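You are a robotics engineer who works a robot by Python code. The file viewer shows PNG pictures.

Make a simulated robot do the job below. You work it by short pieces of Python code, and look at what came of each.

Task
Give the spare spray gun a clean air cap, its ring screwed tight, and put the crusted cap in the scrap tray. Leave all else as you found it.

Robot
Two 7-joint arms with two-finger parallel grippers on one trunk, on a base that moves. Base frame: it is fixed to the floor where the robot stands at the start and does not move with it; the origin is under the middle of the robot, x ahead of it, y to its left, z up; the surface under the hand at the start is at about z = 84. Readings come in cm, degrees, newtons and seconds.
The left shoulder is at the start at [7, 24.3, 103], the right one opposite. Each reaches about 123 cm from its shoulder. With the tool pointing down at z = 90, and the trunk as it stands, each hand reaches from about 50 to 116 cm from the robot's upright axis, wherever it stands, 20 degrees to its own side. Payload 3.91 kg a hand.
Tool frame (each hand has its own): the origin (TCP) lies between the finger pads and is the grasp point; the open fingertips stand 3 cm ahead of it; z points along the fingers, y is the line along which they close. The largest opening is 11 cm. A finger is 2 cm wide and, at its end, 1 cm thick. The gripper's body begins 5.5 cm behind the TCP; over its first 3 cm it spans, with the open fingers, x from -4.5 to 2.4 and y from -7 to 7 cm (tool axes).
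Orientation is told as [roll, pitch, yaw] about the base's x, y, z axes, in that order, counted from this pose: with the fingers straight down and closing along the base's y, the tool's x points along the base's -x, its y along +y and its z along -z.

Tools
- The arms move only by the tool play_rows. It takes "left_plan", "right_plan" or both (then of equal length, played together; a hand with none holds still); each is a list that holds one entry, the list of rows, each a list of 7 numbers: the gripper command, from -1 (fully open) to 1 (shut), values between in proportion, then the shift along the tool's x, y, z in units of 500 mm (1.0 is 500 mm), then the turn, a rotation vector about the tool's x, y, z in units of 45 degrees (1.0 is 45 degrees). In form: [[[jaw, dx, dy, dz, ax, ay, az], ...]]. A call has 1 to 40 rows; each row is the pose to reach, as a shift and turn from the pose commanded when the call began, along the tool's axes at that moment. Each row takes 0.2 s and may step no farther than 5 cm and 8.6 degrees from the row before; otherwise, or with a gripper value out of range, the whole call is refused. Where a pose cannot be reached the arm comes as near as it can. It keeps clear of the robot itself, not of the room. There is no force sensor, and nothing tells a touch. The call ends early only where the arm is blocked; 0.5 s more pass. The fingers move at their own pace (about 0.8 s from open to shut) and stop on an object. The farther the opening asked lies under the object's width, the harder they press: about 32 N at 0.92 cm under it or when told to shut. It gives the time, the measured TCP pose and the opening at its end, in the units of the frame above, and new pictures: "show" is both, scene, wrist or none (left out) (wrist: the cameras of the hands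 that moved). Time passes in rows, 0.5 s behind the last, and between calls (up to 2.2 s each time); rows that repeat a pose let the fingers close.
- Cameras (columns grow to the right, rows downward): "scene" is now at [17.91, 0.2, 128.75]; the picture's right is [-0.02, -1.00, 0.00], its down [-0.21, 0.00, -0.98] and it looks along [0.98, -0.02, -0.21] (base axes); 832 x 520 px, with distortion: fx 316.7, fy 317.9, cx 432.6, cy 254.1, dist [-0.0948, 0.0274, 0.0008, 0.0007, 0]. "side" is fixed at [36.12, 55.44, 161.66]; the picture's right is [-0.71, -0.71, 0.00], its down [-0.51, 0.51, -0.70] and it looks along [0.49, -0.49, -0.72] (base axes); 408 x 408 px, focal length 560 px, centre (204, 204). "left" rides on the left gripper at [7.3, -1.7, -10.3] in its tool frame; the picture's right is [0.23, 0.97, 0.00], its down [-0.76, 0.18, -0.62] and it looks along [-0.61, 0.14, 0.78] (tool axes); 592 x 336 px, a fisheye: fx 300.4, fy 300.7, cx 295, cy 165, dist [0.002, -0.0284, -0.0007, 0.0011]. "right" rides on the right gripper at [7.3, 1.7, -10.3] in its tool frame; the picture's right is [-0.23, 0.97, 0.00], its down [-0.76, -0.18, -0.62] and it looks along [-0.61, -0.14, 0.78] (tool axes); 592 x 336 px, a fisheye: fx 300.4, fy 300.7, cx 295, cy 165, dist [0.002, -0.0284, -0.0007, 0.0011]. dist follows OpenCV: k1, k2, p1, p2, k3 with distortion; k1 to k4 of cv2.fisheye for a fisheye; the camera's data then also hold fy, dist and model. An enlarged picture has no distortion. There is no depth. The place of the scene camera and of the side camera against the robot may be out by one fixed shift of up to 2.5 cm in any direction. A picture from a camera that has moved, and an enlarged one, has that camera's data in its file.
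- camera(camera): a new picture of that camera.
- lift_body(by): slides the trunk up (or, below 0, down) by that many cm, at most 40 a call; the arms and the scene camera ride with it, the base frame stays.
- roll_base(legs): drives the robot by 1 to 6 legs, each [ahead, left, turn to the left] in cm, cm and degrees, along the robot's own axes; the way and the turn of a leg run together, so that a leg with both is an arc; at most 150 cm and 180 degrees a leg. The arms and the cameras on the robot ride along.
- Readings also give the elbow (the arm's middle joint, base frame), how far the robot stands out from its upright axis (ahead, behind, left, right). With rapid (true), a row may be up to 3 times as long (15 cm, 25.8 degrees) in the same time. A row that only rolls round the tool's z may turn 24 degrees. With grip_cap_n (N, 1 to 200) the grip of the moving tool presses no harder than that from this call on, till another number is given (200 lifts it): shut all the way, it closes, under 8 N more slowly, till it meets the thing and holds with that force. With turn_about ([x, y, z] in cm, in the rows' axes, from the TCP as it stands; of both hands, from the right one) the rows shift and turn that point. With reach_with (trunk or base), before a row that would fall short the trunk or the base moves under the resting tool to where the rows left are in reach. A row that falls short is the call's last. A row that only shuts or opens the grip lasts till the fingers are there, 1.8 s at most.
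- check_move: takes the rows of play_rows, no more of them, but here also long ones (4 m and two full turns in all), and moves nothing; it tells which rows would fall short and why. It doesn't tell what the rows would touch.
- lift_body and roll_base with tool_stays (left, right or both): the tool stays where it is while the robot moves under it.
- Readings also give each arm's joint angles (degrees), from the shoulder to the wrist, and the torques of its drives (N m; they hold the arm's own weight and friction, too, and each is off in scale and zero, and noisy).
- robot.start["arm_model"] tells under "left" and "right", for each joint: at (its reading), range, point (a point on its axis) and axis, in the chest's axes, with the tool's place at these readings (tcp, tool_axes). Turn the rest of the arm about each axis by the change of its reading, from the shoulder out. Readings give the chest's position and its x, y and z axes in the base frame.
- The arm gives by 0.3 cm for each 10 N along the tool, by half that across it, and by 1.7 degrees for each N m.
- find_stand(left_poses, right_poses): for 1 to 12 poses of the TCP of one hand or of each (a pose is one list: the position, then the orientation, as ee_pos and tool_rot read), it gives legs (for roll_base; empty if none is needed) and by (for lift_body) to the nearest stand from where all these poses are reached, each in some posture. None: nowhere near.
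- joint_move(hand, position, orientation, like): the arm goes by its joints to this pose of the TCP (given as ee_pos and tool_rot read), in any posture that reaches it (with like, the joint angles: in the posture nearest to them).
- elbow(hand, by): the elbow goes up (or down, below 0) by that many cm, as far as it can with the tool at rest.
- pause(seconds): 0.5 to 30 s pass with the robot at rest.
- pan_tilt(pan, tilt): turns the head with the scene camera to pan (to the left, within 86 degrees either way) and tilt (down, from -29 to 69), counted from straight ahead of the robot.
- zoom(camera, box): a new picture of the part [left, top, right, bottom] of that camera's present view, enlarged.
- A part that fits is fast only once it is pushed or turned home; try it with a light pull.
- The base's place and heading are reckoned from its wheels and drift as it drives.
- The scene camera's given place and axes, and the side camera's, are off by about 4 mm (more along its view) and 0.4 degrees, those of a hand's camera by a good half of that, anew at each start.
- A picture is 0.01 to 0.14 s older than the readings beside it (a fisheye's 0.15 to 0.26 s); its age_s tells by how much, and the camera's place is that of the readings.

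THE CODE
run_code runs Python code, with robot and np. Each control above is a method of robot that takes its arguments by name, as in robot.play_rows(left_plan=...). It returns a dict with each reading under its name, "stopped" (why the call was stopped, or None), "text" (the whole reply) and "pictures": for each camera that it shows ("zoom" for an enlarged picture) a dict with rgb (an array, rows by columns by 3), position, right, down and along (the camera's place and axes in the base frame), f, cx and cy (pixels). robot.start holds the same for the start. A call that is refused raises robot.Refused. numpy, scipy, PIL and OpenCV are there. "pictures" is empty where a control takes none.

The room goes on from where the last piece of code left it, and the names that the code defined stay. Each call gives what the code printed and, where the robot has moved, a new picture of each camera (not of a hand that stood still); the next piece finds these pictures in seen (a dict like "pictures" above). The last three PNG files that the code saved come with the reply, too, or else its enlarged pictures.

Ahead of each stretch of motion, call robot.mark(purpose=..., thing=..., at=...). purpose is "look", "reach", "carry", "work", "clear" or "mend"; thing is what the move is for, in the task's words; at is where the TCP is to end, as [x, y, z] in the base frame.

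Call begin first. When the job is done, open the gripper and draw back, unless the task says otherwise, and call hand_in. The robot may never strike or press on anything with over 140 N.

Request:
begin()

```text
The code runs in /workdir/runs/start0.
time_s: 0.0
left_ee_pos: [54.07, 52.96, 104.1]
left_tool_rot: [0.0, 0.1, 0.0]
left_width: 11.0
left_joint angles: [61.8, 83.4, -34.2, 120.7, 101.7, -115.1, 38.3]
left_joint torques: [16.38, 19.37, 17.99, -2.57, 0.08, -0.04, 0.24]
left_elbow: [15.88, 77.97, 101.97]
right_ee_pos: [64.23, -0.29, 109.95]
right_tool_rot: [-0.1, 0.1, 0.1]
right_width: 11.0
right_joint angles: [93.1, 26.1, -63.3, 109.2, -77.6, 115.2, -93.6]
right_joint torques: [44.27, -1.22, 14.48, -2.86, -0.27, -0.05, -0.18]
right_elbow: [56.76, -45.4, 107.38]
trunk travel left (down, up): [-47.5, 46.5]
robot x, y, heading: [-0.03, 0.28, -0.0]
stands out: [69.4, 27.0, 86.8, 53.7]
chest position: [0.71, 0.32, 102.86]
chest axes: [[1.0, 0.0, -0.008], [0.0, 1.0, -0.0034], [0.008, 0.0034, 1.0]]
head pan, tilt: [-1.2, 11.8]
at 0 s; pictures: scene, right, left, side
```

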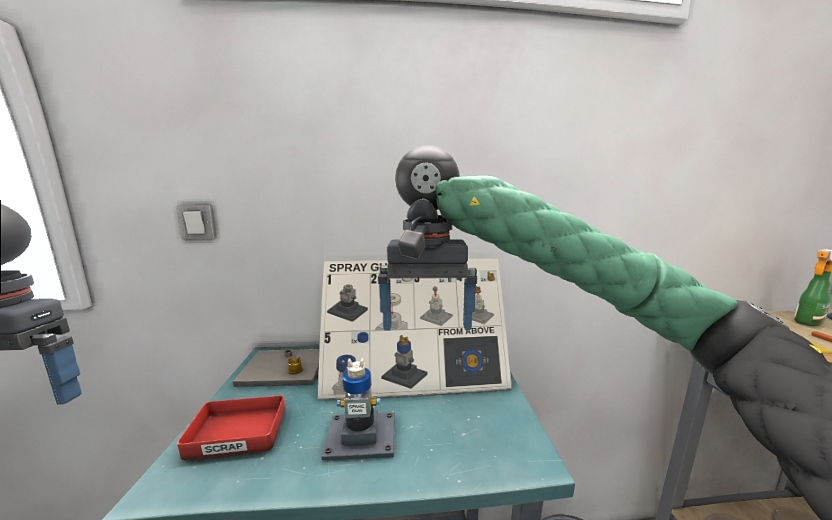

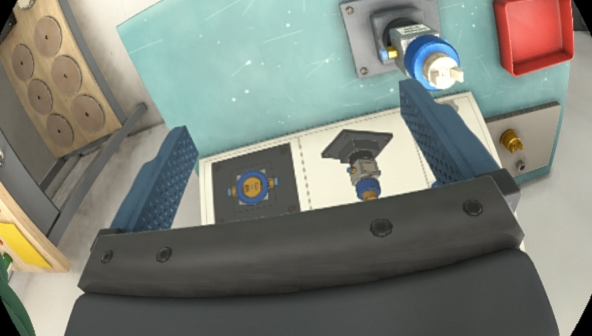

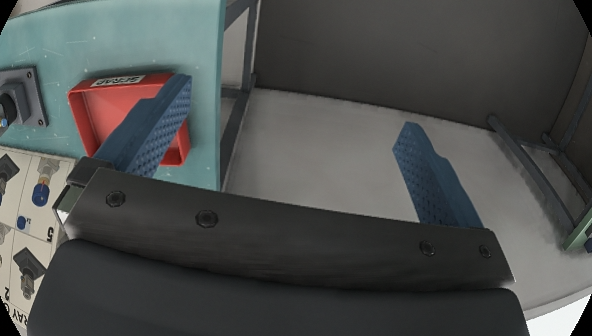

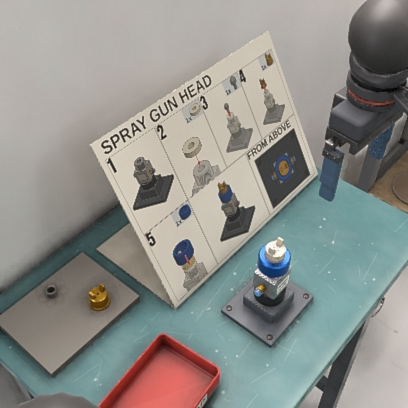

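```python
print(robot.start.keys())
r=robot.zoom(camera="side", box=[85,25,325,265])
r=robot.zoom(camera="side", box=[215,215,335,335])
r=robot.zoom(camera="side", box=[25,250,135,360])
print(r['pictures']['zoom'].keys(), r['pictures']['zoom']['rgb'].shape)
print(r['text'])
```

```text
dict_keys(['stopped', 'text', 'time_s', 'left_ee_pos', 'left_tool_rot', 'left_width', 'left_joint angles', 'left_joint torques', 'left_elbow', 'right_ee_pos', 'right_tool_rot', 'right_width', 'right_joint angles', 'right_joint torques', 'right_elbow', 'trunk travel left (down, up)', 'robot x, y, heading', 'stands out', 'chest position', 'chest axes', 'head pan, tilt', 'pictures', 'arm_model'])
dict_keys(['position', 'right', 'down', 'along', 'f', 'cx', 'cy', 'age_s', 'rgb']) (408, 408, 3)
3.71 times; it has an f, cx and cy of its own
at 0 s; pictures: 002_zoom.png, 003_zoom.png, 004_zoom.png
```

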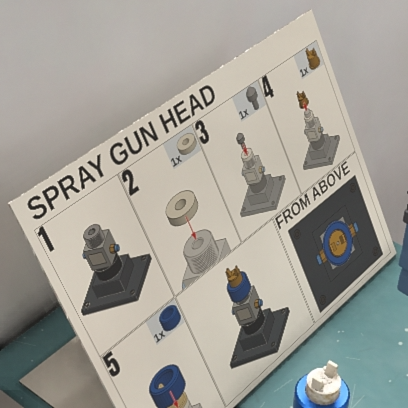

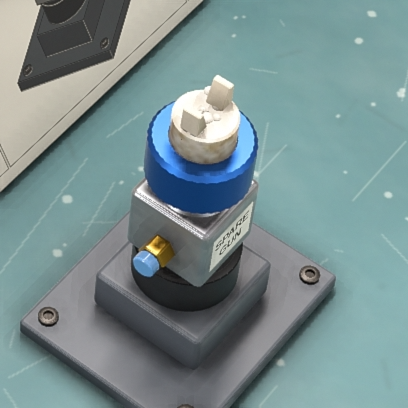

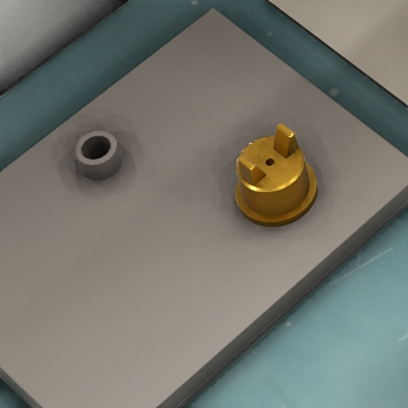

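```python
r=robot.zoom(camera="scene", box=[310,250,520,400])
r=robot.zoom(camera="side", box=[165,85,255,205])
r=robot.zoom(camera="side", box=[210,40,300,160])
print(r['pictures']['zoom']['rgb'].shape)
```

```text
(408, 408, 3)
at 0 s; pictures: 005_zoom.png, 006_zoom.png, 007_zoom.png
```

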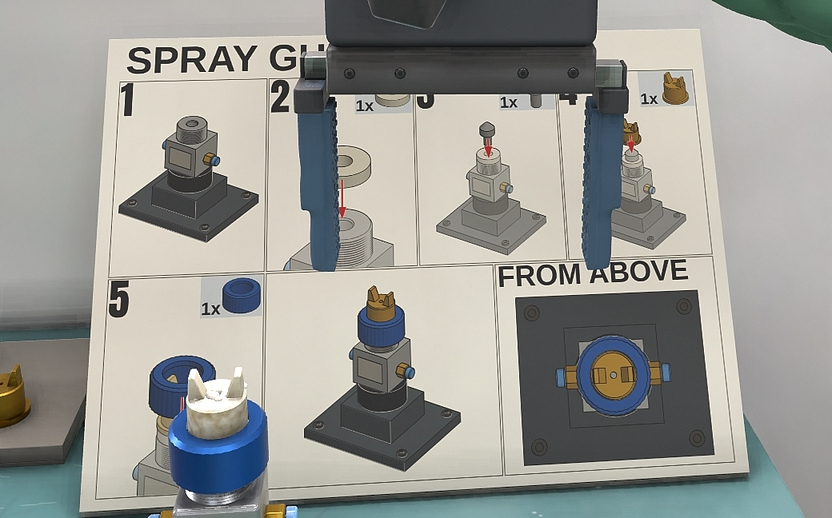

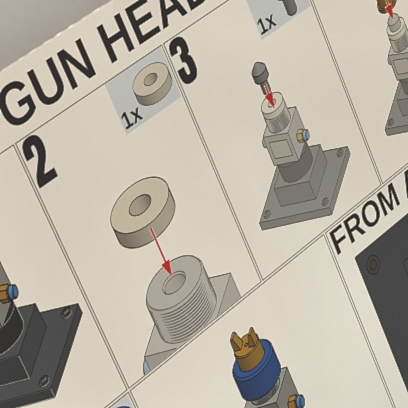

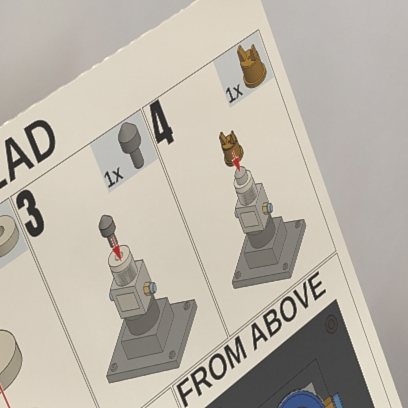

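```python
r=robot.zoom(camera="scene", box=[370,320,510,400])
r=robot.zoom(camera="scene", box=[300,345,420,465])
r=robot.zoom(camera="scene", box=[220,330,340,400])
```

```text
at 0 s; pictures: 008_zoom.png, 009_zoom.png, 010_zoom.png
```

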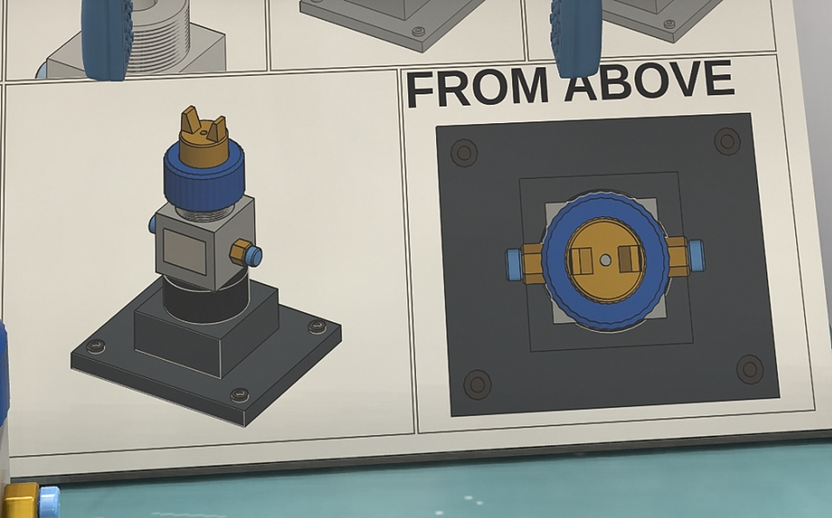

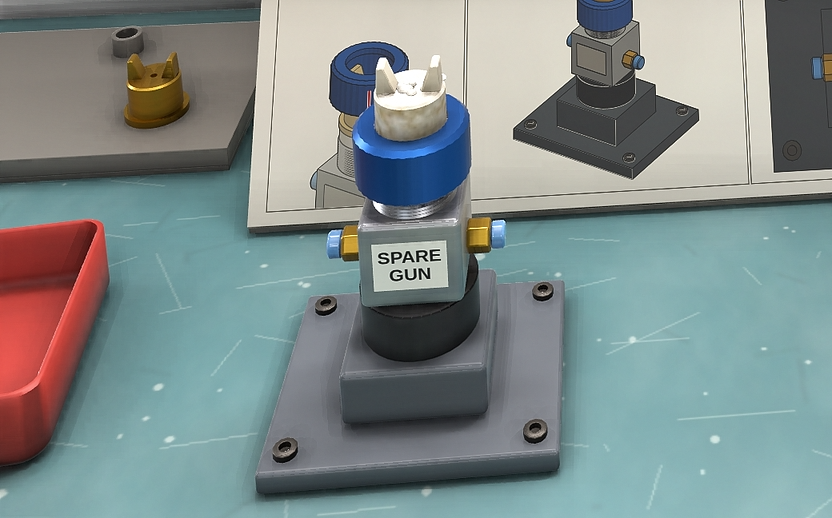

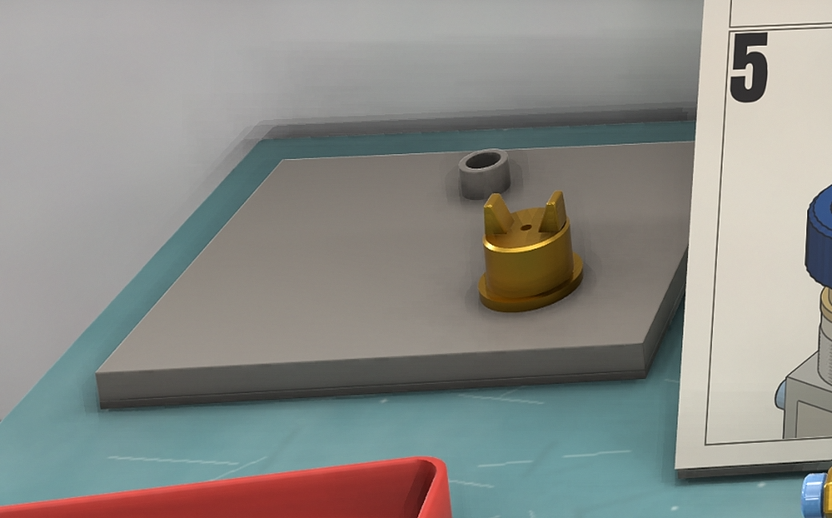

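```python
import cv2, json
from PIL import Image
from scipy.spatial.transform import Rotation as Rot
np.set_printoptions(precision=3, suppress=True, linewidth=160)
for k,p in robot.start['pictures'].items():
    print(k,{a:b for a,b in p.items() if a!='rgb'})
print(json.dumps(robot.start['arm_model']))
```

```text
scene {'position': array([ 17.91,   0.2 , 128.75]), 'right': array([-0.02 , -1.   ,  0.004]), 'down': array([-0.212,  0.001, -0.977]), 'along': array([ 0.977, -0.02 , -0.212]), 'f': 316.7, 'cx': 432.6, 'cy': 254.1, 'fy': 317.9, 'dist': array([-0.095,  0.027,  0.001,  0.001,  0.   ]), 'model': 'radial', 'age_s': 0.022}
right {'position': array([ 56.83,   1.56, 120.16]), 'right': array([ 0.229,  0.973, -0.002]), 'down': array([ 0.762, -0.178,  0.622]), 'along': array([ 0.605, -0.144, -0.783]), 'f': 300.4, 'cx': 295.0, 'cy': 165.0, 'fy': 300.7, 'dist': array([ 0.002, -0.028, -0.001,  0.001]), 'model': 'fisheye', 'age_s': 0.206}
left {'position': array([ 46.62,  51.37, 114.51]), 'right': array([-0.227,  0.974, -0.001]), 'down': array([0.763, 0.178, 0.622]), 'along': array([ 0.606,  0.14 , -0.783]), 'f': 300.4, 'cx': 295.0, 'cy': 165.0, 'fy': 300.7, 'dist': array([ 0.002, -0.028, -0.001,  0.001]), 'model': 'fisheye', 'age_s': 0.214}
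side {'position': array([ 36.12,  55.44, 161.66]), 'right': array([-0.707, -0.707,  0.   ]), 'down': array([-0.506,  0.506, -0.698]), 'along': array([ 0.494, -0.494, -0.716]), 'f': 560.5, 'cx': 204.0, 'cy': 204.0, 'age_s': 0.024}
{"left": {"at": [61.79, 83.36, -34.24, 120.66, 101.71, -115.09, 38.28], "range": [[-66.0, 170.0], [-23.0, 147.0], [-147.0, 147.0], [2.0, 144.0], [-164.0, 164.0], [-115.0, 115.0], [-172.0, 172.0]], "point": [[6.18, 15.24, 0.17], [6.18, 23.9, 0.2], [7.84, 40.02, -0.61], [14.98, 77.38, -0.78], [28.22, 71.42, 6.84], [52.13, 52.27, 21.47], [52.21, 52.31, 15.97]], "axis": [[0.0, -1.0, -0.0034], [0.4656, -0.003, 0.885], [-0.1023, -0.9935, 0.0505], [0.4647, -0.0926, -0.8806], [-0.7044, 0.5639, -0.431], [-0.6197, -0.7847, -0.014], [-0.0147, -0.0062, 0.9999]], "slides": [false, false, false, false, false, false, false], "tcp": [52.41, 52.39, 2.47], "tool_axes": [[-0.9999, 0.0004, -0.0147], [0.0003, 1.0, 0.0062], [0.0147, 0.0062, -0.9999]]}, "right": {"at": [93.15, 26.14, -63.3, 109.16, -77.6, 115.19, -93.6], "range": [[-66.0, 170.0], [-23.0, 147.0], [-147.0, 147.0], [2.0, 144.0], [-164.0, 164.0], [-115.0, 115.0], [-172.0, 172.0]], "point": [[6.18, -15.94, 0.07], [6.18, -24.6, 0.04], [20.72, -31.75, 0.93], [55.99, -45.46, 4.78], [60.38, -31.65, 12.44], [62.09, -1.07, 27.09], [62.17, -1.04, 21.59]], "axis": [[0.0, -1.0, -0.0034], [0.0629, 0.0034, -0.998], [0.8959, -0.4408, 0.055], [-0.2538, -0.4063, 0.8778], [0.0504, 0.9007, 0.4315], [-0.9979, 0.0628, -0.0147], [0.0151, 0.0056, -0.9999]], "slides": [false, false, false, false, false, false, false], "tcp": [62.37, -0.97, 8.1], "tool_axes": [[-0.9999, 0.0001, -0.0151], [0.0, 1.0, 0.0056], [0.0151, 0.0056, -0.9999]]}}
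at 0 s; pictures: none, as the robot has not moved
```

```python
def ray(p,u,v):
    fx=p['f']; fy=p.get('fy',fx)
    m=p.get('model')
    if m=='fisheye':
        K=np.array([[fx,0,p['cx']],[0,fy,p['cy']],[0,0,1.]])
        x,y=cv2.fisheye.undistortPoints(np.array([[[u,v]]],float),K,np.array(p['dist'],float).reshape(4,1))[0,0]
    elif m=='radial':
        K=np.array([[fx,0,p['cx']],[0,fy,p['cy']],[0,0,1.]])
        x,y=cv2.undistortPointsIter(np.array([[[u,v]]],float),K,np.array(p['dist'],float),None,None,(3,100,1e-9))[0,0]
    else:
        x,y=(u-p['cx'])/fx,(v-p['cy'])/fy
    d=p['right']*x+p['down']*y+p['along']
    return np.array(p['position'],float),d/np.linalg.norm(d)
def proj(p,X):
    X=np.atleast_2d(np.array(X,float))-p['position']
    A=np.stack([p['right'],p['down'],p['along']],1)
    c=np.linalg.solve(A,X.T).T
    fx=p['f']; fy=p.get('fy',fx)
    K=np.array([[fx,0,p['cx']],[0,fy,p['cy']],[0,0,1.]])
    m=p.get('model')
    if m=='fisheye':
        o,_=cv2.fisheye.projectPoints(c.reshape(-1,1,3),np.zeros(3),np.zeros(3),K,np.array(p['dist'],float))
    elif m=='radial':
        o,_=cv2.projectPoints(c.reshape(-1,1,3),np.zeros(3),np.zeros(3),K,np.array(p['dist'],float))
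    else:
        o=np.stack([fx*c[:,0]/c[:,2]+p['cx'],fy*c[:,1]/c[:,2]+p['cy']],1)
    return o.reshape(-1,2)
def tri(*rays):
    A=np.zeros((3,3));b=np.zeros(3)
    for o,d in rays:
        M=np.eye(3)-np.outer(d,d);A+=M;b+=M@o
    X=np.linalg.solve(A,b)
    return X,[round(float(np.linalg.norm(np.cross(X-o,d))),2) for o,d in rays]
def onz(r,z):
    o,d=r; return o+d*(z-o[2])/d[2]
Z={}
def zoom(name,cam,box):
    r=robot.zoom(camera=cam,box=[int(b) for b in box]); Z[name]=r['pictures']['zoom']; return Z[name]
def save(img,name,s=1):
    im=Image.fromarray(np.ascontiguousarray(img))
    if s!=1: im=im.resize((int(im.width*s),int(im.height*s)),Image.BICUBIC)
    im.save(name)
zoom('r0','right',[330,0,500,110]); zoom('s0','scene',[300,345,420,465]); zoom('d0','side',[215,225,325,350])
for k in Z: print(k,{a:b for a,b in Z[k].items() if a!='rgb'},Z[k]['rgb'].shape)
```

```text
r0 {'position': array([ 56.83,   1.56, 120.16]), 'right': array([ 0.229,  0.973, -0.002]), 'down': array([ 0.762, -0.178,  0.622]), 'along': array([ 0.605, -0.144, -0.783]), 'f': 701.8, 'cx': -83.3, 'cy': 632.6, 'age_s': 0.206} (592, 592, 3)
s0 {'position': array([ 17.91,   0.2 , 128.75]), 'right': array([-0.02 , -1.   ,  0.004]), 'down': array([-0.212,  0.001, -0.977]), 'along': array([ 0.977, -0.02 , -0.212]), 'f': 1261.0, 'cx': 719.8, 'cy': -363.2, 'age_s': 0.022} (518, 832, 3)
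d0 {'position': array([ 36.12,  55.44, 161.66]), 'right': array([-0.707, -0.707,  0.   ]), 'down': array([-0.506,  0.506, -0.698]), 'along': array([ 0.494, -0.494, -0.716]), 'f': 1829.4, 'cx': -11.4, 'cy': -68.5, 'age_s': 0.024} (408, 408, 3)
at 0 s; pictures: 011_zoom.png, 012_zoom.png, 013_zoom.png
```

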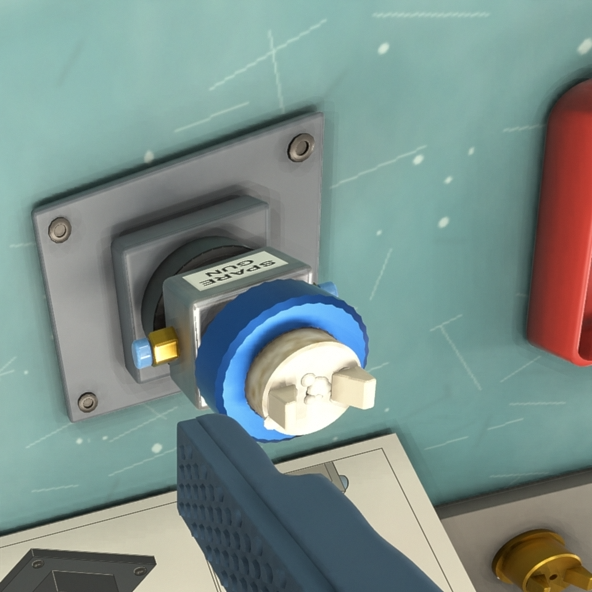

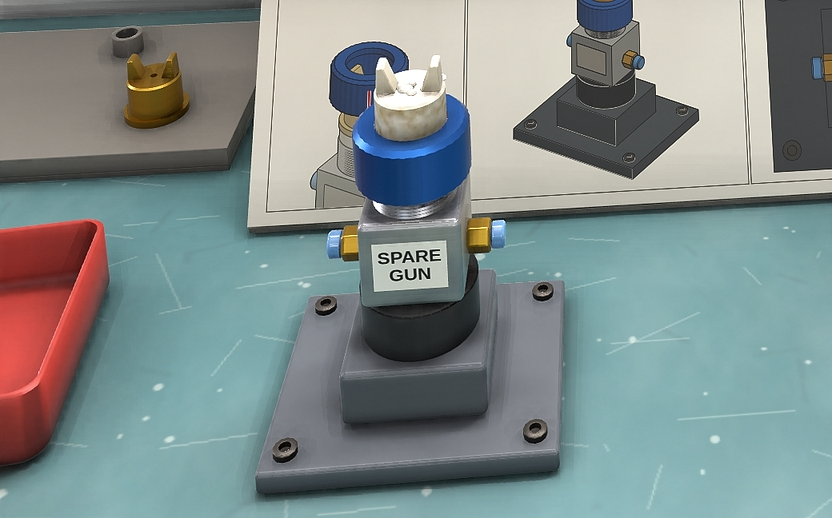

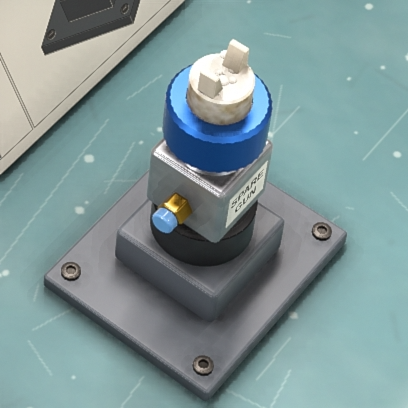

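```python
zoom('l0','left',[0,40,110,150]); zoom('r1','right',[470,90,570,190]); zoom('l1','left',[60,60,200,180])
```

```text
at 0 s; pictures: 014_zoom.png, 015_zoom.png, 016_zoom.png
```

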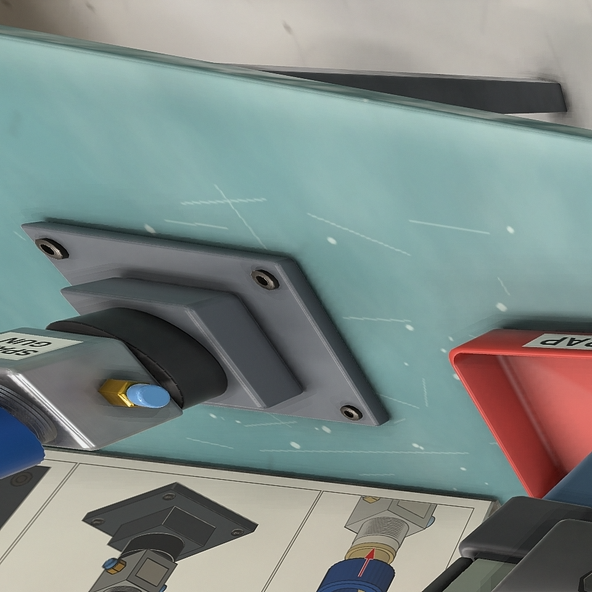

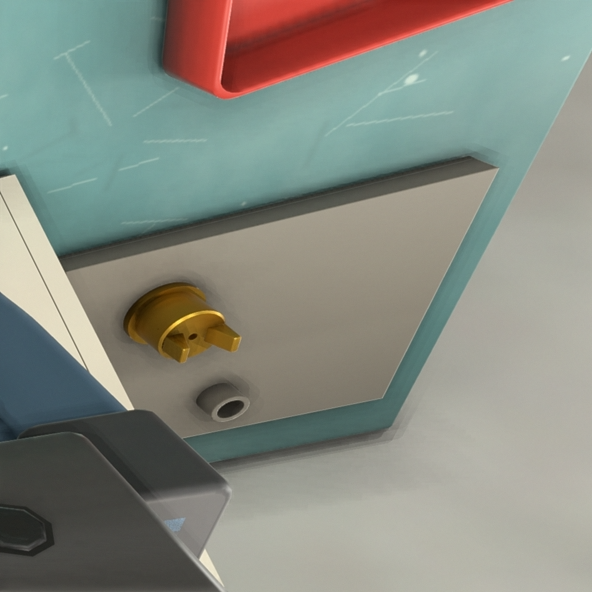

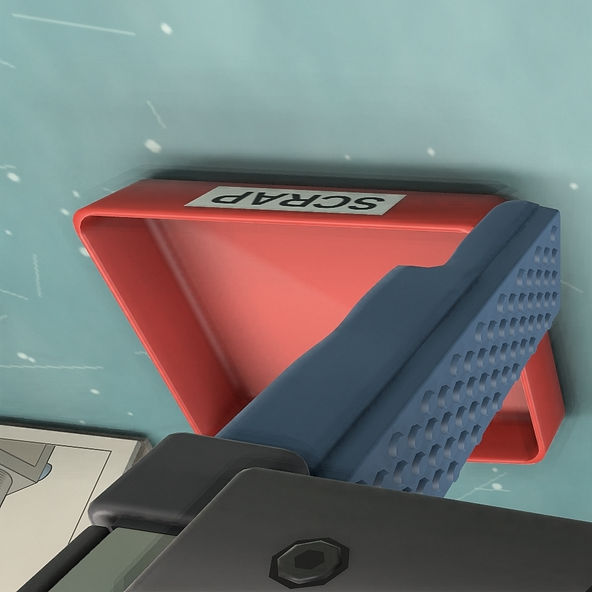

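```python
zoom('s1','scene',[220,330,340,400]); zoom('d1','side',[25,250,135,360])
obs={'NR':{'r0':(60,230),'s0':(535,430),'d0':(321.5,230.5),'l0':(51,247)},
'NL':{'r0':(301,147),'s0':(285,449),'d0':(203,365),'l0':(264,279)},
'FL':{'s0':(326,304),'d0':(71,270),'l0':(351,412)},
'FR':{'r0':(87,402),'s0':(542,290)},
'hornL':{'r0':(369,392),'s0':(381.5,59),'d0':(207,76)},
'hornR':{'r0':(281,418),'s0':(436,57),'d0':(240,44)},
'fitL':{'l0':(152,397),'d0':(163,221),'s0':(330,245)},
'cleanhole':{'r1':(192,337),'s1':(526,227),'d1':(269.5,162)},
'sock':{'r1':(231,408),'s1':(484,159),'d1':(96,147)},
'matNL':{'r1':(498,168),'s1':(97,374)},
'matFL':{'r1':(383,398),'s1':(282,160)},
}
for k,o in obs.items():
    rs={c:ray(Z[c],*uv) for c,uv in o.items()}
    print(k,tri(*rs.values()))
    h=[rs[c] for c in rs if c[0] in 'rl']
    if len(h)>1: print('   hands',tri(*h))
    h=[rs[c] for c in rs if c[0] in 'sd']
    if len(h)>1: print('   fixed',tri(*h))
```

```text
NR (array([62.813,  6.419, 85.085]), [0.61, 0.5, 0.98, 0.41])
   hands (array([63.336,  6.388, 84.693]), [0.17, 0.17])
   fixed (array([61.592,  6.61 , 86.307]), [0.19, 0.19])
NL (array([62.029, 16.462, 85.128]), [0.67, 0.61, 0.93, 0.37])
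   hands (array([62.582, 16.417, 84.774]), [0.17, 0.17])
   fixed (array([60.847, 16.515, 86.279]), [0.18, 0.18])
FL (array([69.557, 17.289, 85.507]), [0.22, 0.78, 0.65])
   fixed (array([68.756, 17.107, 86.359]), [0.2, 0.2])
FR (array([71.767,  7.363, 84.23 ]), [0.33, 0.33])
hornL (array([ 65.989,  12.712, 100.324]), [0.69, 0.55, 0.48])
   fixed (array([ 65.213,  13.023, 100.795]), [0.07, 0.07])
hornR (array([ 66.106,  10.373, 100.409]), [0.77, 0.65, 0.49])
   fixed (array([ 65.264,  10.756, 100.901]), [0.14, 0.14])
fitL (array([65.719, 15.568, 91.742]), [0.7, 0.84, 0.3])
   fixed (array([64.861, 15.417, 92.546]), [0.25, 0.25])
cleanhole (array([85.045, 30.862, 88.186]), [0.8, 0.81, 0.37])
   fixed (array([84.005, 31.087, 88.89 ]), [0.21, 0.21])
sock (array([91.649, 35.363, 87.136]), [0.75, 0.8, 0.31])
   fixed (array([90.592, 35.55 , 87.869]), [0.21, 0.21])
matNL (array([82.816, 46.331, 83.421]), [0.32, 0.32])
matFL (array([97.902, 47.791, 83.24 ]), [0.36, 0.36])
at 0 s; pictures: 017_zoom.png, 018_zoom.png
```

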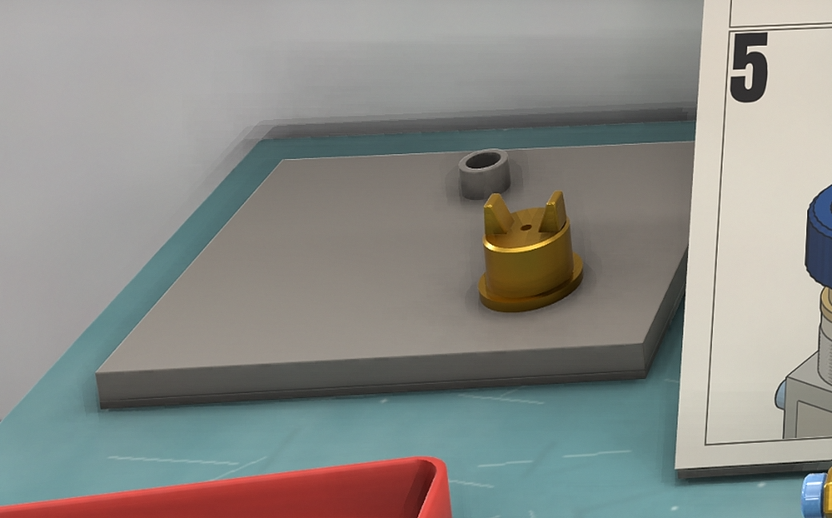

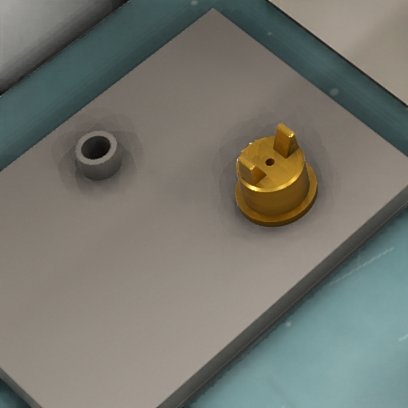

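```python
zoom('s2','scene',[320,350,400,430]); zoom('d2','side',[242,230,310,298]); zoom('s3','scene',[360,250,500,340])
```

```text
at 0 s; pictures: 019_zoom.png, 020_zoom.png, 021_zoom.png
```

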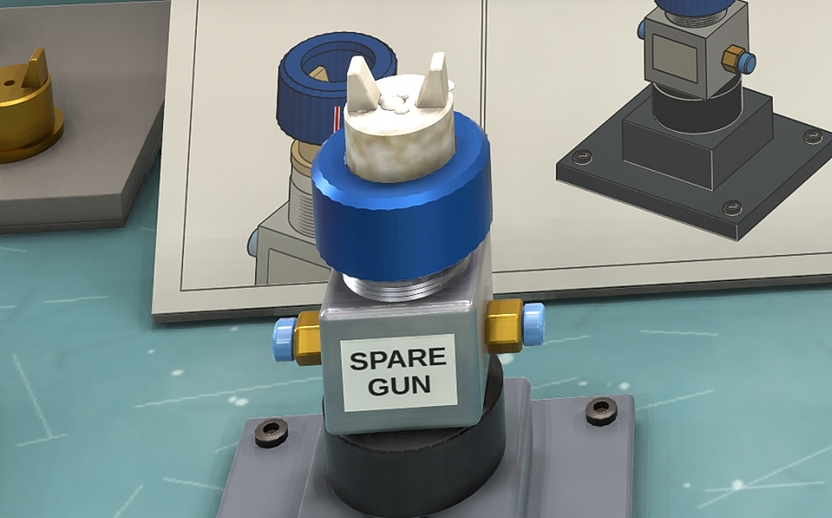

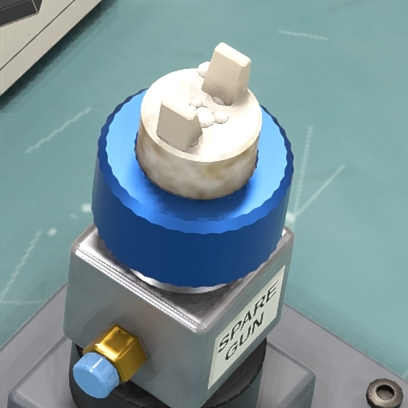

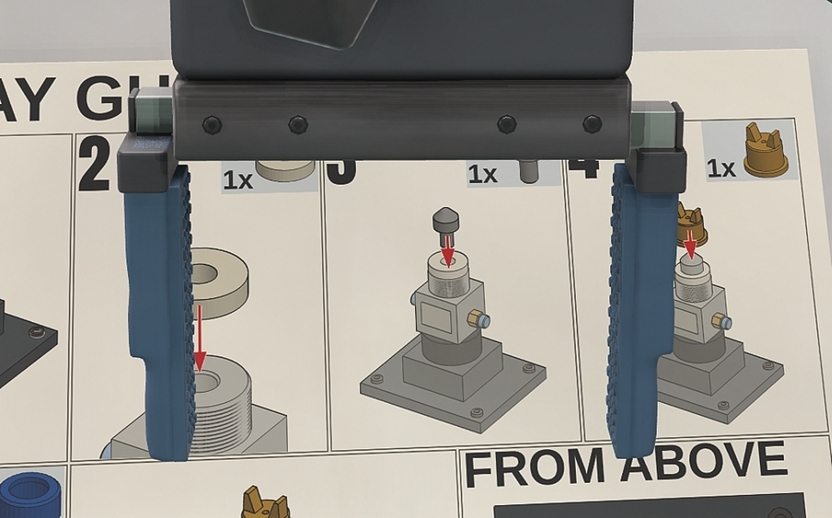

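```python
from scipy.optimize import least_squares
CAMOF={'s':'scene','d':'side','r':'right','l':'left'}
def corr(p,c,shift=None):
    A=np.stack([p['right'],p['down'],p['along']],1)
    U,_,Vt=np.linalg.svd(A);A=U@Vt
    q=dict(p); q['position']=np.array(p['position'])+A@c[:3]+(0 if shift is None else shift)
    B=A@Rot.from_rotvec(np.radians(c[3:6])).as_matrix()
    q['right'],q['down'],q['along']=B.T
    return q
CAL={'s':np.zeros(6),'d':np.zeros(6),'r':np.zeros(6),'l':np.zeros(6),'shift':np.array([1.7,-.15,-1.5])}
def cam(n,CAL_=None):
    C=CAL_ or CAL
    return corr(Z[n],C[n[0]],C['shift'] if n[0] in 'sd' else None)
def pinproj(p,X):
    if p.get('model'): return proj(p,X)
    X=np.atleast_2d(X)-p['position']
    z=X@p['along']
    return np.stack([p['f']*(X@p['right'])/z+p['cx'],p['f']*(X@p['down'])/z+p['cy']],1)
obs['dotA']={'r0':(418,160),'l0':(331,240)}
del obs['dotA']
obs['FL'].update({'s2':(271,432)}); obs['FR'].update({'s2':(601,409)}); obs['NR'].update({'d2':(384,393)})
obs['hornL']={'r0':(369,392),'s2':(357,58),'d2':(176,109)}
obs['hornR']={'r0':(281,418),'s2':(438,54),'d2':(233,53)}
del obs['fitL']
known=[('s3',(190,459),[64.23-0.6,-0.29+5.5,106.95],4),('s3',(614,457),[64.23-0.6,-0.29-5.5,106.95],4)]
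def bundle(obs,known,extra=None):
    names=list(obs)
    X0=[tri(*[ray(cam(c),*uv) for c,uv in obs[k].items()])[0] for k in names]
    x0=np.concatenate([CAL[k] for k in 'sdrl']+[CAL['shift']]+X0)
    def un(x):
        C={k:x[6*i:6*i+6] for i,k in enumerate('sdrl')};C['shift']=x[24:27]
        return C,dict(zip(names,x[27:].reshape(-1,3)))
    def res(x):
        C,P=un(x);r=[]
        cs={}
        for k in names:
            for c,uv in obs[k].items():
                if c not in cs: cs[c]=cam(c,C)
                r+=list((pinproj(cs[c],P[k])[0]-uv)/1.2)
        for c,uv,X,s in known: r+=list((pinproj(cam(c,C),np.array(X))[0]-uv)/s)
        for k in 'sd': r+=list(C[k]/[.3,.3,.5,.3,.3,.3])
        for k in 'rl': r+=list(C[k]/[.17,.17,.25,.2,.2,.2])
        r+=list(C['shift']/2)
        if extra: r+=list(extra(C,P))
        return np.array(r)
    s=least_squares(res,x0,loss='soft_l1')
    C,P=un(s.x)
    for k in names:
        print(k,P[k],{c:np.round(pinproj(cam(c,C),P[k])[0]-uv,1).tolist() for c,uv in obs[k].items()})
    for c,uv,X,s_ in known: print(c,pinproj(cam(c,C),np.array(X))[0]-uv)
    print(C)
    return C,P
def flat(C,P):
    z=[P[k][2] for k in ['NR','NL','FL','FR']]
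    return list((np.array(z)-np.mean(z))/0.02)+[(P['hornL'][2]-P['hornR'][2])/0.05,(P['matNL'][2]-P['matFL'][2])/0.03]
CAL,P=bundle(obs,known,flat)
print(np.mean([P[k] for k in ['NR','NL','FL','FR']],0))
def rect(n,z,x0,x1,y0,y1,s=30):
    xs=np.arange(x1,x0,-1/s);ys=np.arange(y1,y0,-1/s)
    YY,XX=np.meshgrid(ys,xs)
    uv=pinproj(cam(n),np.stack([XX.ravel(),YY.ravel(),np.full(XX.size,z)],1)).astype(np.float32)
    return cv2.remap(Z[n]['rgb'],uv[:,0].reshape(XX.shape),uv[:,1].reshape(XX.shape),cv2.INTER_CUBIC)
```

```text
NR [63.373  6.429 85.369] {'r0': [-1.1, -0.3], 's0': [0.3, -0.5], 'd0': [-0.2, 0.1], 'l0': [-0.1, 0.3], 'd2': [-0.3, 0.8]}
NL [62.611 16.4   85.369] {'r0': [-0.9, -0.3], 's0': [-0.5, -0.2], 'd0': [0.1, -0.3], 'l0': [0.4, -0.0]}
FL [70.607 17.01  85.362] {'s0': [-0.3, 0.3], 'd0': [-0.1, 0.6], 'l0': [-0.8, 0.2], 's2': [0.1, -0.7]}
FR [71.375  7.057 85.366] {'r0': [0.8, -0.1], 's0': [0.6, -0.2], 's2': [0.1, 0.1]}
hornL [ 66.898  12.845 100.058] {'r0': [-0.3, 2.5], 's2': [-3.7, 1.0], 'd2': [0.7, -0.4]}
hornR [ 67.085  10.555 100.053] {'r0': [4.8, -0.4], 's2': [1.7, 0.8], 'd2': [-0.2, -0.7]}
cleanhole [86.124 31.095 87.823] {'r1': [0.3, -0.5], 's1': [0.6, -0.1], 'd1': [-0.2, 0.1]}
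sock [92.789 35.623 86.769] {'r1': [0.0, 1.1], 's1': [-0.2, 0.3], 'd1': [0.2, 0.1]}
matNL [81.171 43.76  85.437] {'r1': [-0.6, -0.4], 's1': [-0.4, -0.5]}
matFL [95.213 44.958 85.436] {'r1': [0.2, 0.0], 's1': [0.2, 0.1]}
s3 [ 2.146 -2.277]
s3 [-3.116 -2.806]
{'s': array([-0.049,  0.32 ,  0.122,  0.045,  0.077,  0.003]), 'd': array([ 0.016, -0.254, -0.397, -0.423, -0.228, -0.011]), 'r': array([ 0.175,  0.148, -0.325, -0.057, -0.061, -0.21 ]), 'l': array([-0.114,  0.249, -0.121, -0.149, -0.202, -0.229]), 'shift': array([ 1.594, -0.282, -0.336])}
[66.991 11.724 85.366]
at 0 s; pictures: none, as the robot has not moved
```

```python
def circ(c,r,z,n=120):
    t=np.linspace(0,2*np.pi,n); return np.stack([c[0]+r*np.cos(t),c[1]+r*np.sin(t),np.full(n,z)],1)
def overlay(n,curves,s=2,crop=None):
    im=cv2.resize(Z[n]['rgb'],None,fx=s,fy=s,interpolation=cv2.INTER_CUBIC).copy()
    for X in curves:
        uv=(pinproj(cam(n),X)+0.5)*s-0.5
        for a in uv: cv2.circle(im,(int(round(a[0])),int(round(a[1]))),1,(255,0,0),-1)
    if crop: im=im[crop[1]*s:crop[3]*s,crop[0]*s:crop[2]*s]
    return im
def fitcirc(pts,x0,fix=None):
    # pts: list of (view,(u,v)); circle horizontal
    def res(x):
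        r=[]
        for n,uv in pts:
            X=onz(ray(cam(n),*uv),x[3]); r.append(np.hypot(X[0]-x[0],X[1]-x[1])-x[2])
        if fix is not None: r+=list((x[:2]-fix)*3)
        return r
    s=least_squares(res,x0); return s.x,np.round(s.fun,2)
G=np.array([66.99,11.71])
print('cap top',fitcirc([('s2',(344,110)),('s2',(395,135)),('s2',(453,98)),('s2',(405,75)),('d2',(141,112)),('d2',(200,162)),('d2',(261,118)),('d2',(190,69))],[67,11.7,1.4,99]))
print('ring top outer',fitcirc([('s2',(312,172)),('s2',(390,210)),('s2',(489,145)),('s2',(450,197)),('s2',(340,202)),('d2',(98,155)),('d2',(195,234)),('d2',(293,160)),('d2',(130,212)),('d2',(260,217))],[67,11.7,2.3,97]))
print('ring bottom',fitcirc([('s2',(316,245)),('s2',(395,282)),('s2',(492,220)),('s2',(450,268)),('s2',(340,273)),('d2',(92,205)),('d2',(190,287)),('d2',(285,225)),('d2',(125,267)),('d2',(255,268))],[67,11.7,2.3,95]))
print('cap at ring',fitcirc([('s2',(346,160)),('s2',(398,183)),('s2',(455,148)),('d2',(137,155)),('d2',(197,199)),('d2',(256,160))],[67,11.7,1.4,97]))
print('body top corners',tri(ray(cam('s2'),322,305),ray(cam('d2'),198,332)),tri(ray(cam('s2'),482,297),ray(cam('d2'),293,233)))
# board corners
S0=robot.start['pictures']
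Z['sS']=S0['scene'];Z['dS']=S0['side'];Z['rS']=S0['right'];Z['lS']=S0['left']
for nm,a,b in [('TL',(324,261),(90,144)),('BL',(318,398),(175,306)),('TR',(499,257),(268,31)),('BR',(511,388),(319,182))]:
    print('board',nm,tri(ray(cam('sS'),*a),ray(cam('dS'),*b)))
for nm,a,b in [('trayFR',(284,396),(161,335)),('trayNR',(273,436),(221,372))]:
    print(nm,tri(ray(cam('sS'),*a),ray(cam('dS'),*b)))
for a in [(284,396),(273,436),(178,444),(209,402)]: print(onz(ray(cam('sS'),*a),87.3))
for a in [(574,484),(119,519),(253,346)]: print('table',onz(ray(cam('sS'),*a),84.2))
print('clean horns',tri(ray(cam('s1'),492,196),ray(cam('d1'),247,163),ray(cam('r1'),237,343)),tri(ray(cam('s1'),560,194),ray(cam('d1'),286,128),ray(cam('r1'),184,355)))
```

```text
cap top (array([66.986, 11.661,  1.453, 98.656]), array([ 0.04,  0.05, -0.05, -0.01, -0.01, -0.06, -0.01,  0.06]))
ring top outer (array([67.004, 11.651,  2.358, 97.008]), array([ 0.07, -0.  , -0.06,  0.07, -0.01,  0.  , -0.05,  0.05,  0.  , -0.07]))
ring bottom (array([66.982, 11.672,  2.37 , 94.903]), array([ 0.05,  0.02, -0.04,  0.03,  0.03,  0.01, -0.08,  0.06,  0.01, -0.08]))
cap at ring (array([66.951, 11.677,  1.445, 97.242]), array([ 0.04,  0.04, -0.02,  0.01, -0.07,  0.  ]))
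body top corners (array([64.916, 13.582, 93.908]), [0.09, 0.09]) (array([65.281,  9.422, 93.777]), [0.13, 0.13])
board TL (array([ 91.993,  23.951, 110.856]), [0.07, 0.07])
board BL (array([77.231, 22.755, 84.731]), [0.13, 0.13])
board TR (array([ 95.017, -17.971, 110.859]), [0.2, 0.2])
board BR (array([ 79.02 , -18.159,  84.779]), [0.76, 0.76])
trayFR (array([73.912, 28.594, 87.238]), [0.17, 0.17])
trayNR (array([63.605, 26.274, 86.806]), [0.29, 0.29])
[74.058 28.52  87.3  ]
[63.42  25.892 87.3  ]
[61.118 40.915 87.3  ]
[71.606 42.665 87.3  ]
table [ 56.43  -22.646  84.2  ]
table [51.866 42.159 84.2  ]
table [99.86  49.131 84.2  ]
clean horns (array([85.924, 32.17 , 89.109]), [0.07, 0.03, 0.05]) (array([86.18 , 29.899, 89.065]), [0.09, 0.04, 0.08])
at 0 s; pictures: none, as the robot has not moved
```

```python
R0=np.diag([-1.,1,-1])
def RM(rpy): return Rot.from_euler('xyz',rpy,degrees=True).as_matrix()@R0
def RPY(R): return Rot.from_matrix(R@R0.T).as_euler('xyz',degrees=True)
st=robot.start
CMD={h:(np.array(st[h+'_ee_pos'],float),RM(st[h+'_tool_rot'])) for h in ['left','right']}
YAW={'left':0.,'right':0.}
JAW={'left':-1.,'right':-1.}
LAST=st
def jaw_for(w): return float(np.clip(1-2*w/11.0,-1,1))
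def to_rows(h,way):
    p0,Rr=CMD[h]; rows=[]
    for j,p,R in way:
        d=Rr.T@(np.array(p)-p0)/50
        rv=Rot.from_matrix(Rr.T@R).as_rotvec(degrees=True)/45
        rows.append([float(j)]+[float(a) for a in d]+[float(a) for a in rv])
    return rows
def ease(n,a=0.25):
    # trapezoid profile, n samples in (0,1]
    t=np.linspace(0,1,n+1)[1:]
    v=1/(1-a)
    return np.where(t<a,v*t*t/(2*a),np.where(t>1-a,1-v*(1-t)**2/(2*a),v*(t-a/2)))
def brief(r):
    for k in ['stopped','time_s']+[h+s for h in ['left','right'] for s in ['_ee_pos','_tool_rot','_width','_joint angles','_joint torques']]+['chest position']:
        if k in r: print(' ',k,r[k])
def play(left=None,right=None,show='none',quiet=False,**kw):
    global LAST
    ways={'left':left,'right':right}
    n=max(len(w) for w in ways.values() if w)
    args={}
    for h,w in ways.items():
        if w:
            w=list(w)+[w[-1]]*(n-len(w)); ways[h]=w
            args[h+'_plan']=[to_rows(h,w)]
    r=robot.play_rows(show=show,**args,**kw)
    for h,w in ways.items():
        if w:
            CMD[h]=(np.array(w[-1][1],float),w[-1][2]); JAW[h]=w[-1][0]
    LAST=r
    if r['stopped']: print('STOPPED',r['text'])
    elif not quiet: brief(r)
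    return r
def check(left=None,right=None):
    args={}
    if left: args['left_plan']=[to_rows('left',left)]
    if right: args['right_plan']=[to_rows('right',right)]
    r=robot.check_move(**args); print(r['text']); return r
def line(p0,y0,p1,y1,n,j0,j1=None,a=0.25):
    j1=j0 if j1 is None else j1
    return [(j0+(j1-j0)*s,np.array(p0)+(np.array(p1)-np.array(p0))*s,RM([0,0,y0+(y1-y0)*s])) for s in ease(n,a)]
G=np.array([66.99,11.67])
p0=CMD['right'][0]
w=line(p0,0,[*G,104],-245,6,-1,a=0.01)+line([*G,104],-245,[*G,98],-245,1,-1)+line([*G,98],-245,[*G,98],80,8,-1,a=0.01)
r=check(right=w); print(r.keys())
```

```text
right hand would fall short: row 5, 6, 7, 8, 9 (row 5: joint 6, 7 at its end (1 is at the shoulder); short by 0.6 cm and 75.0 degrees; another posture of the arm reaches the last pose; with reach_with the robot looks for a place from which the rows are in reach)
dict_keys(['stopped', 'text', 'right hand would fall short', 'pictures'])
at 0 s; pictures: scene, side
```

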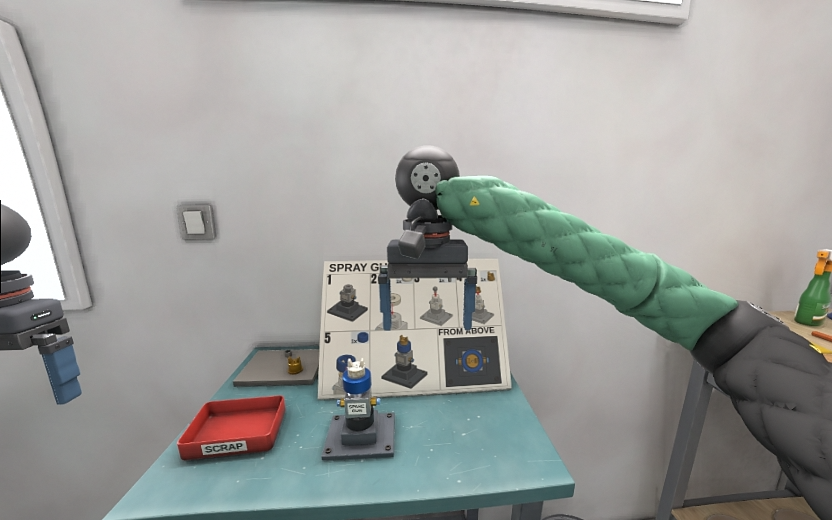

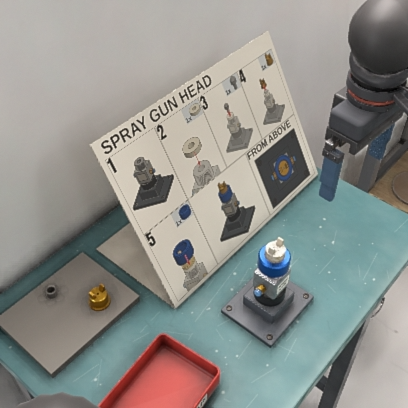

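```python
def to_rows(h,way):
    p0,Rr=CMD[h]; rows=[]; prev=np.zeros(3)
    for j,p,R in way:
        d=Rr.T@(np.array(p)-p0)/50
        rv=Rot.from_matrix(Rr.T@R).as_rotvec(degrees=True)
        a=np.linalg.norm(rv)
        if a>1e-6:
            cands=[rv*(a+360*k)/a for k in (-1,0,1)]
            rv=min(cands,key=lambda c:np.linalg.norm(c-prev))
        prev=rv
        rows.append([float(j)]+[float(a) for a in d]+[float(a) for a in rv/45])
    return rows
for ys in (-245,-230):
    w=line(p0,0,[*G,104],ys,6,-1,a=0.01)+line([*G,104],ys,[*G,98],ys,1,-1)+line([*G,98],ys,[*G,98],80,8,-1,a=0.01)
    r=check(right=w)
print(np.array(to_rows('right',w)))
```

```text
every row is in reach
every row is in reach
[[-1.    -0.009  0.039  0.019 -0.003 -0.001  0.837]
 [-1.    -0.019  0.079  0.039 -0.003 -0.     1.697]
 [-1.    -0.028  0.12   0.059 -0.004  0.001  2.558]
 [-1.    -0.037  0.16   0.079 -0.004  0.002  3.418]
 [-1.    -0.047  0.2    0.099 -0.003  0.004  4.279]
 [-1.    -0.056  0.239  0.118 -0.002  0.007  5.113]
 [-1.    -0.056  0.24   0.238 -0.002  0.007  5.113]
 [-1.    -0.056  0.24   0.238 -0.003  0.004  4.278]
 [-1.    -0.056  0.24   0.238 -0.004  0.002  3.409]
 [-1.    -0.056  0.24   0.238 -0.004  0.001  2.539]
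 [-1.    -0.056  0.24   0.238 -0.003 -0.     1.669]
 [-1.    -0.056  0.24   0.238 -0.003 -0.001  0.799]
 [-1.    -0.056  0.24   0.238 -0.002 -0.002 -0.071]
 [-1.    -0.056  0.24   0.238 -0.001 -0.003 -0.941]
 [-1.    -0.056  0.24   0.238 -0.    -0.003 -1.776]]
at 0 s; pictures: scene, side
```

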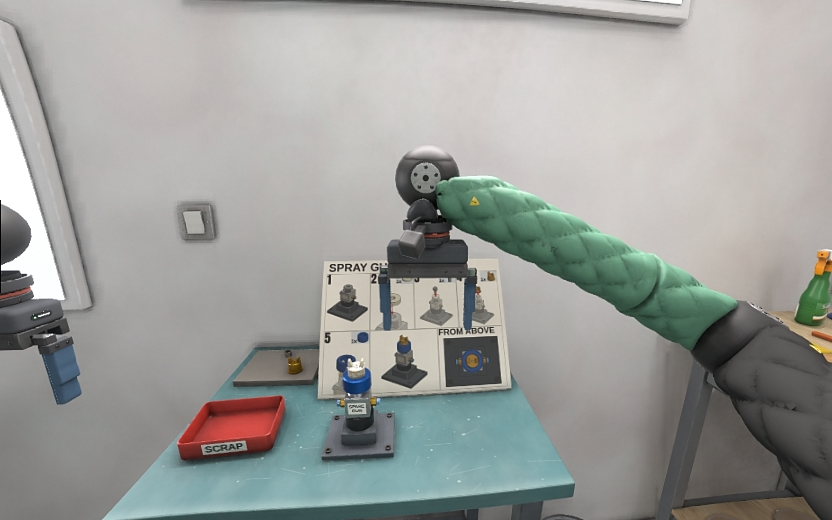

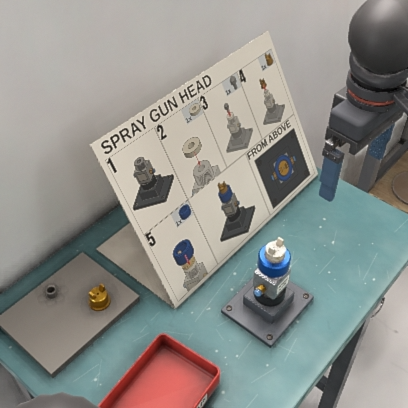

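```python
robot.mark(purpose="reach", thing="ring of the spare spray gun", at=[66.99,11.67,98.1])
w=line(CMD['right'][0],0,[*G,105.5],-95,14,-1,a=0.18)
r=play(right=w)
POSE={}
def snap(name,camname,box):
    p=zoom(name,camname,box)
    POSE[name]={h:(np.array(LAST[h+'_ee_pos']),RM(LAST[h+'_tool_rot'])) for h in ['left','right']}
    return p
snap('r2','right',[170,0,430,230]); snap('s4','scene',[300,280,440,440])
```

```text
stopped None
  time_s 3.9
  left_ee_pos [54.08, 52.98, 104.11]
  left_tool_rot [-0.1, 0.1, 0.0]
  left_width 11.0
  left_joint angles [61.9, 83.2, -34.2, 120.6, 101.8, -115.3, 38.4]
  left_joint torques [16.88, 19.24, 18.15, -2.42, 0.15, -0.07, 0.27]
  right_ee_pos [67.04, 11.5, 105.71]
  right_tool_rot [0.1, 0.2, -95.1]
  right_width 11.0
  right_joint angles [110.1, 18.5, -89.3, 100.7, -70.4, 92.9, -1.9]
  right_joint torques [45.35, 0.5, 16.14, -3.39, -0.52, -0.04, -0.07]
  chest position [0.91, 0.4, 102.88]
at 4 s; pictures: scene, right, side, 028_zoom.png, 029_zoom.png
```

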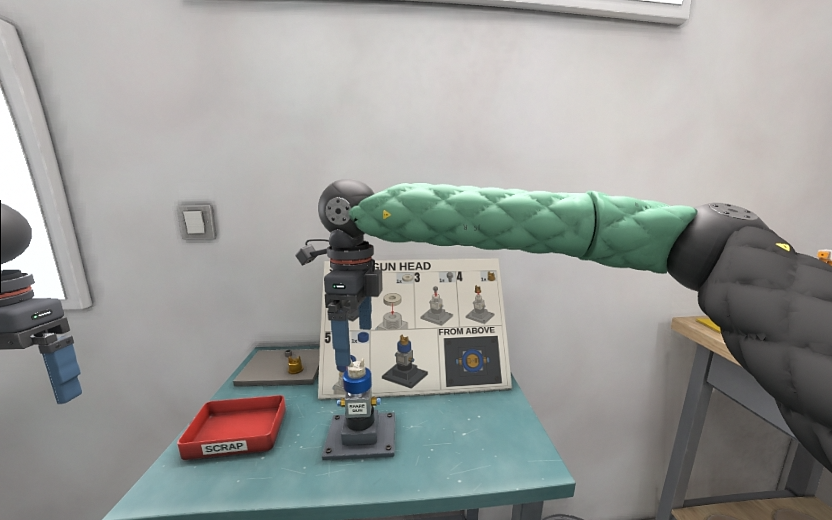

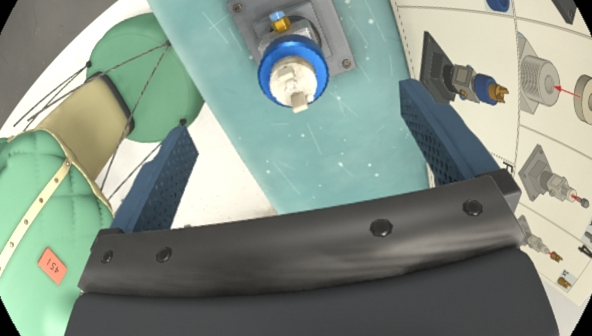

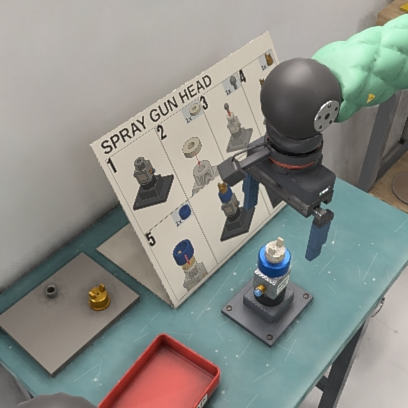

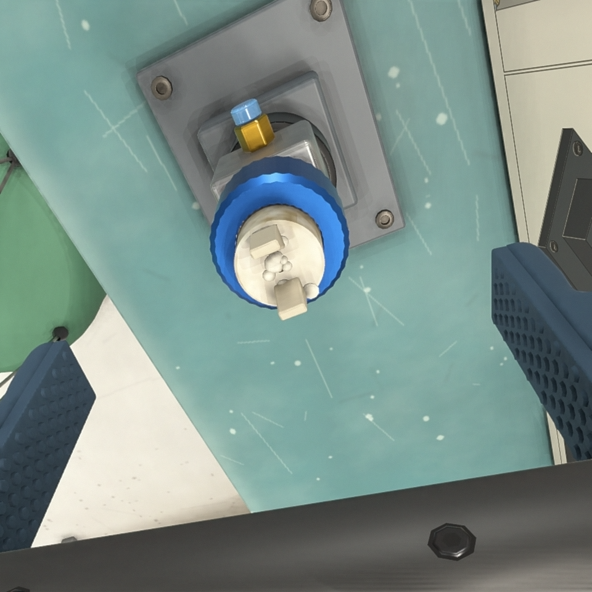

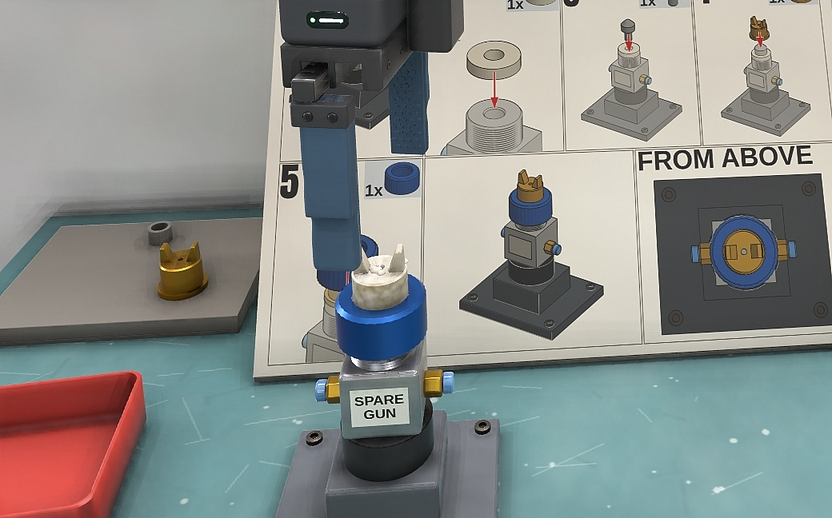

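```python
w=line(CMD['right'][0],-95,[*G,102.0],-225,19,-1,jaw_for(7.5),a=0.16)
r=play(right=w)
snap('r3','right',[170,0,430,230]); snap('s5','scene',[310,330,410,430])
```

```text
stopped None
  time_s 8.0
  left_ee_pos [54.09, 52.98, 104.11]
  left_tool_rot [-0.1, 0.1, 0.0]
  left_width 11.0
  left_joint angles [61.8, 83.2, -34.2, 120.7, 101.7, -115.2, 38.4]
  left_joint torques [16.2, 19.1, 18.02, -2.96, 0.18, -0.05, 0.21]
  right_ee_pos [66.85, 11.65, 102.24]
  right_tool_rot [0.2, 0.0, 135.1]
  right_width 7.58
  right_joint angles [121.3, 16.8, -105.9, 102.1, -61.9, 78.7, 123.4]
  right_joint torques [41.91, 0.19, 14.31, -7.11, -0.45, -0.01, -0.35]
  chest position [0.84, 0.47, 102.98]
at 8 s; pictures: scene, right, side, 032_zoom.png, 033_zoom.png
```

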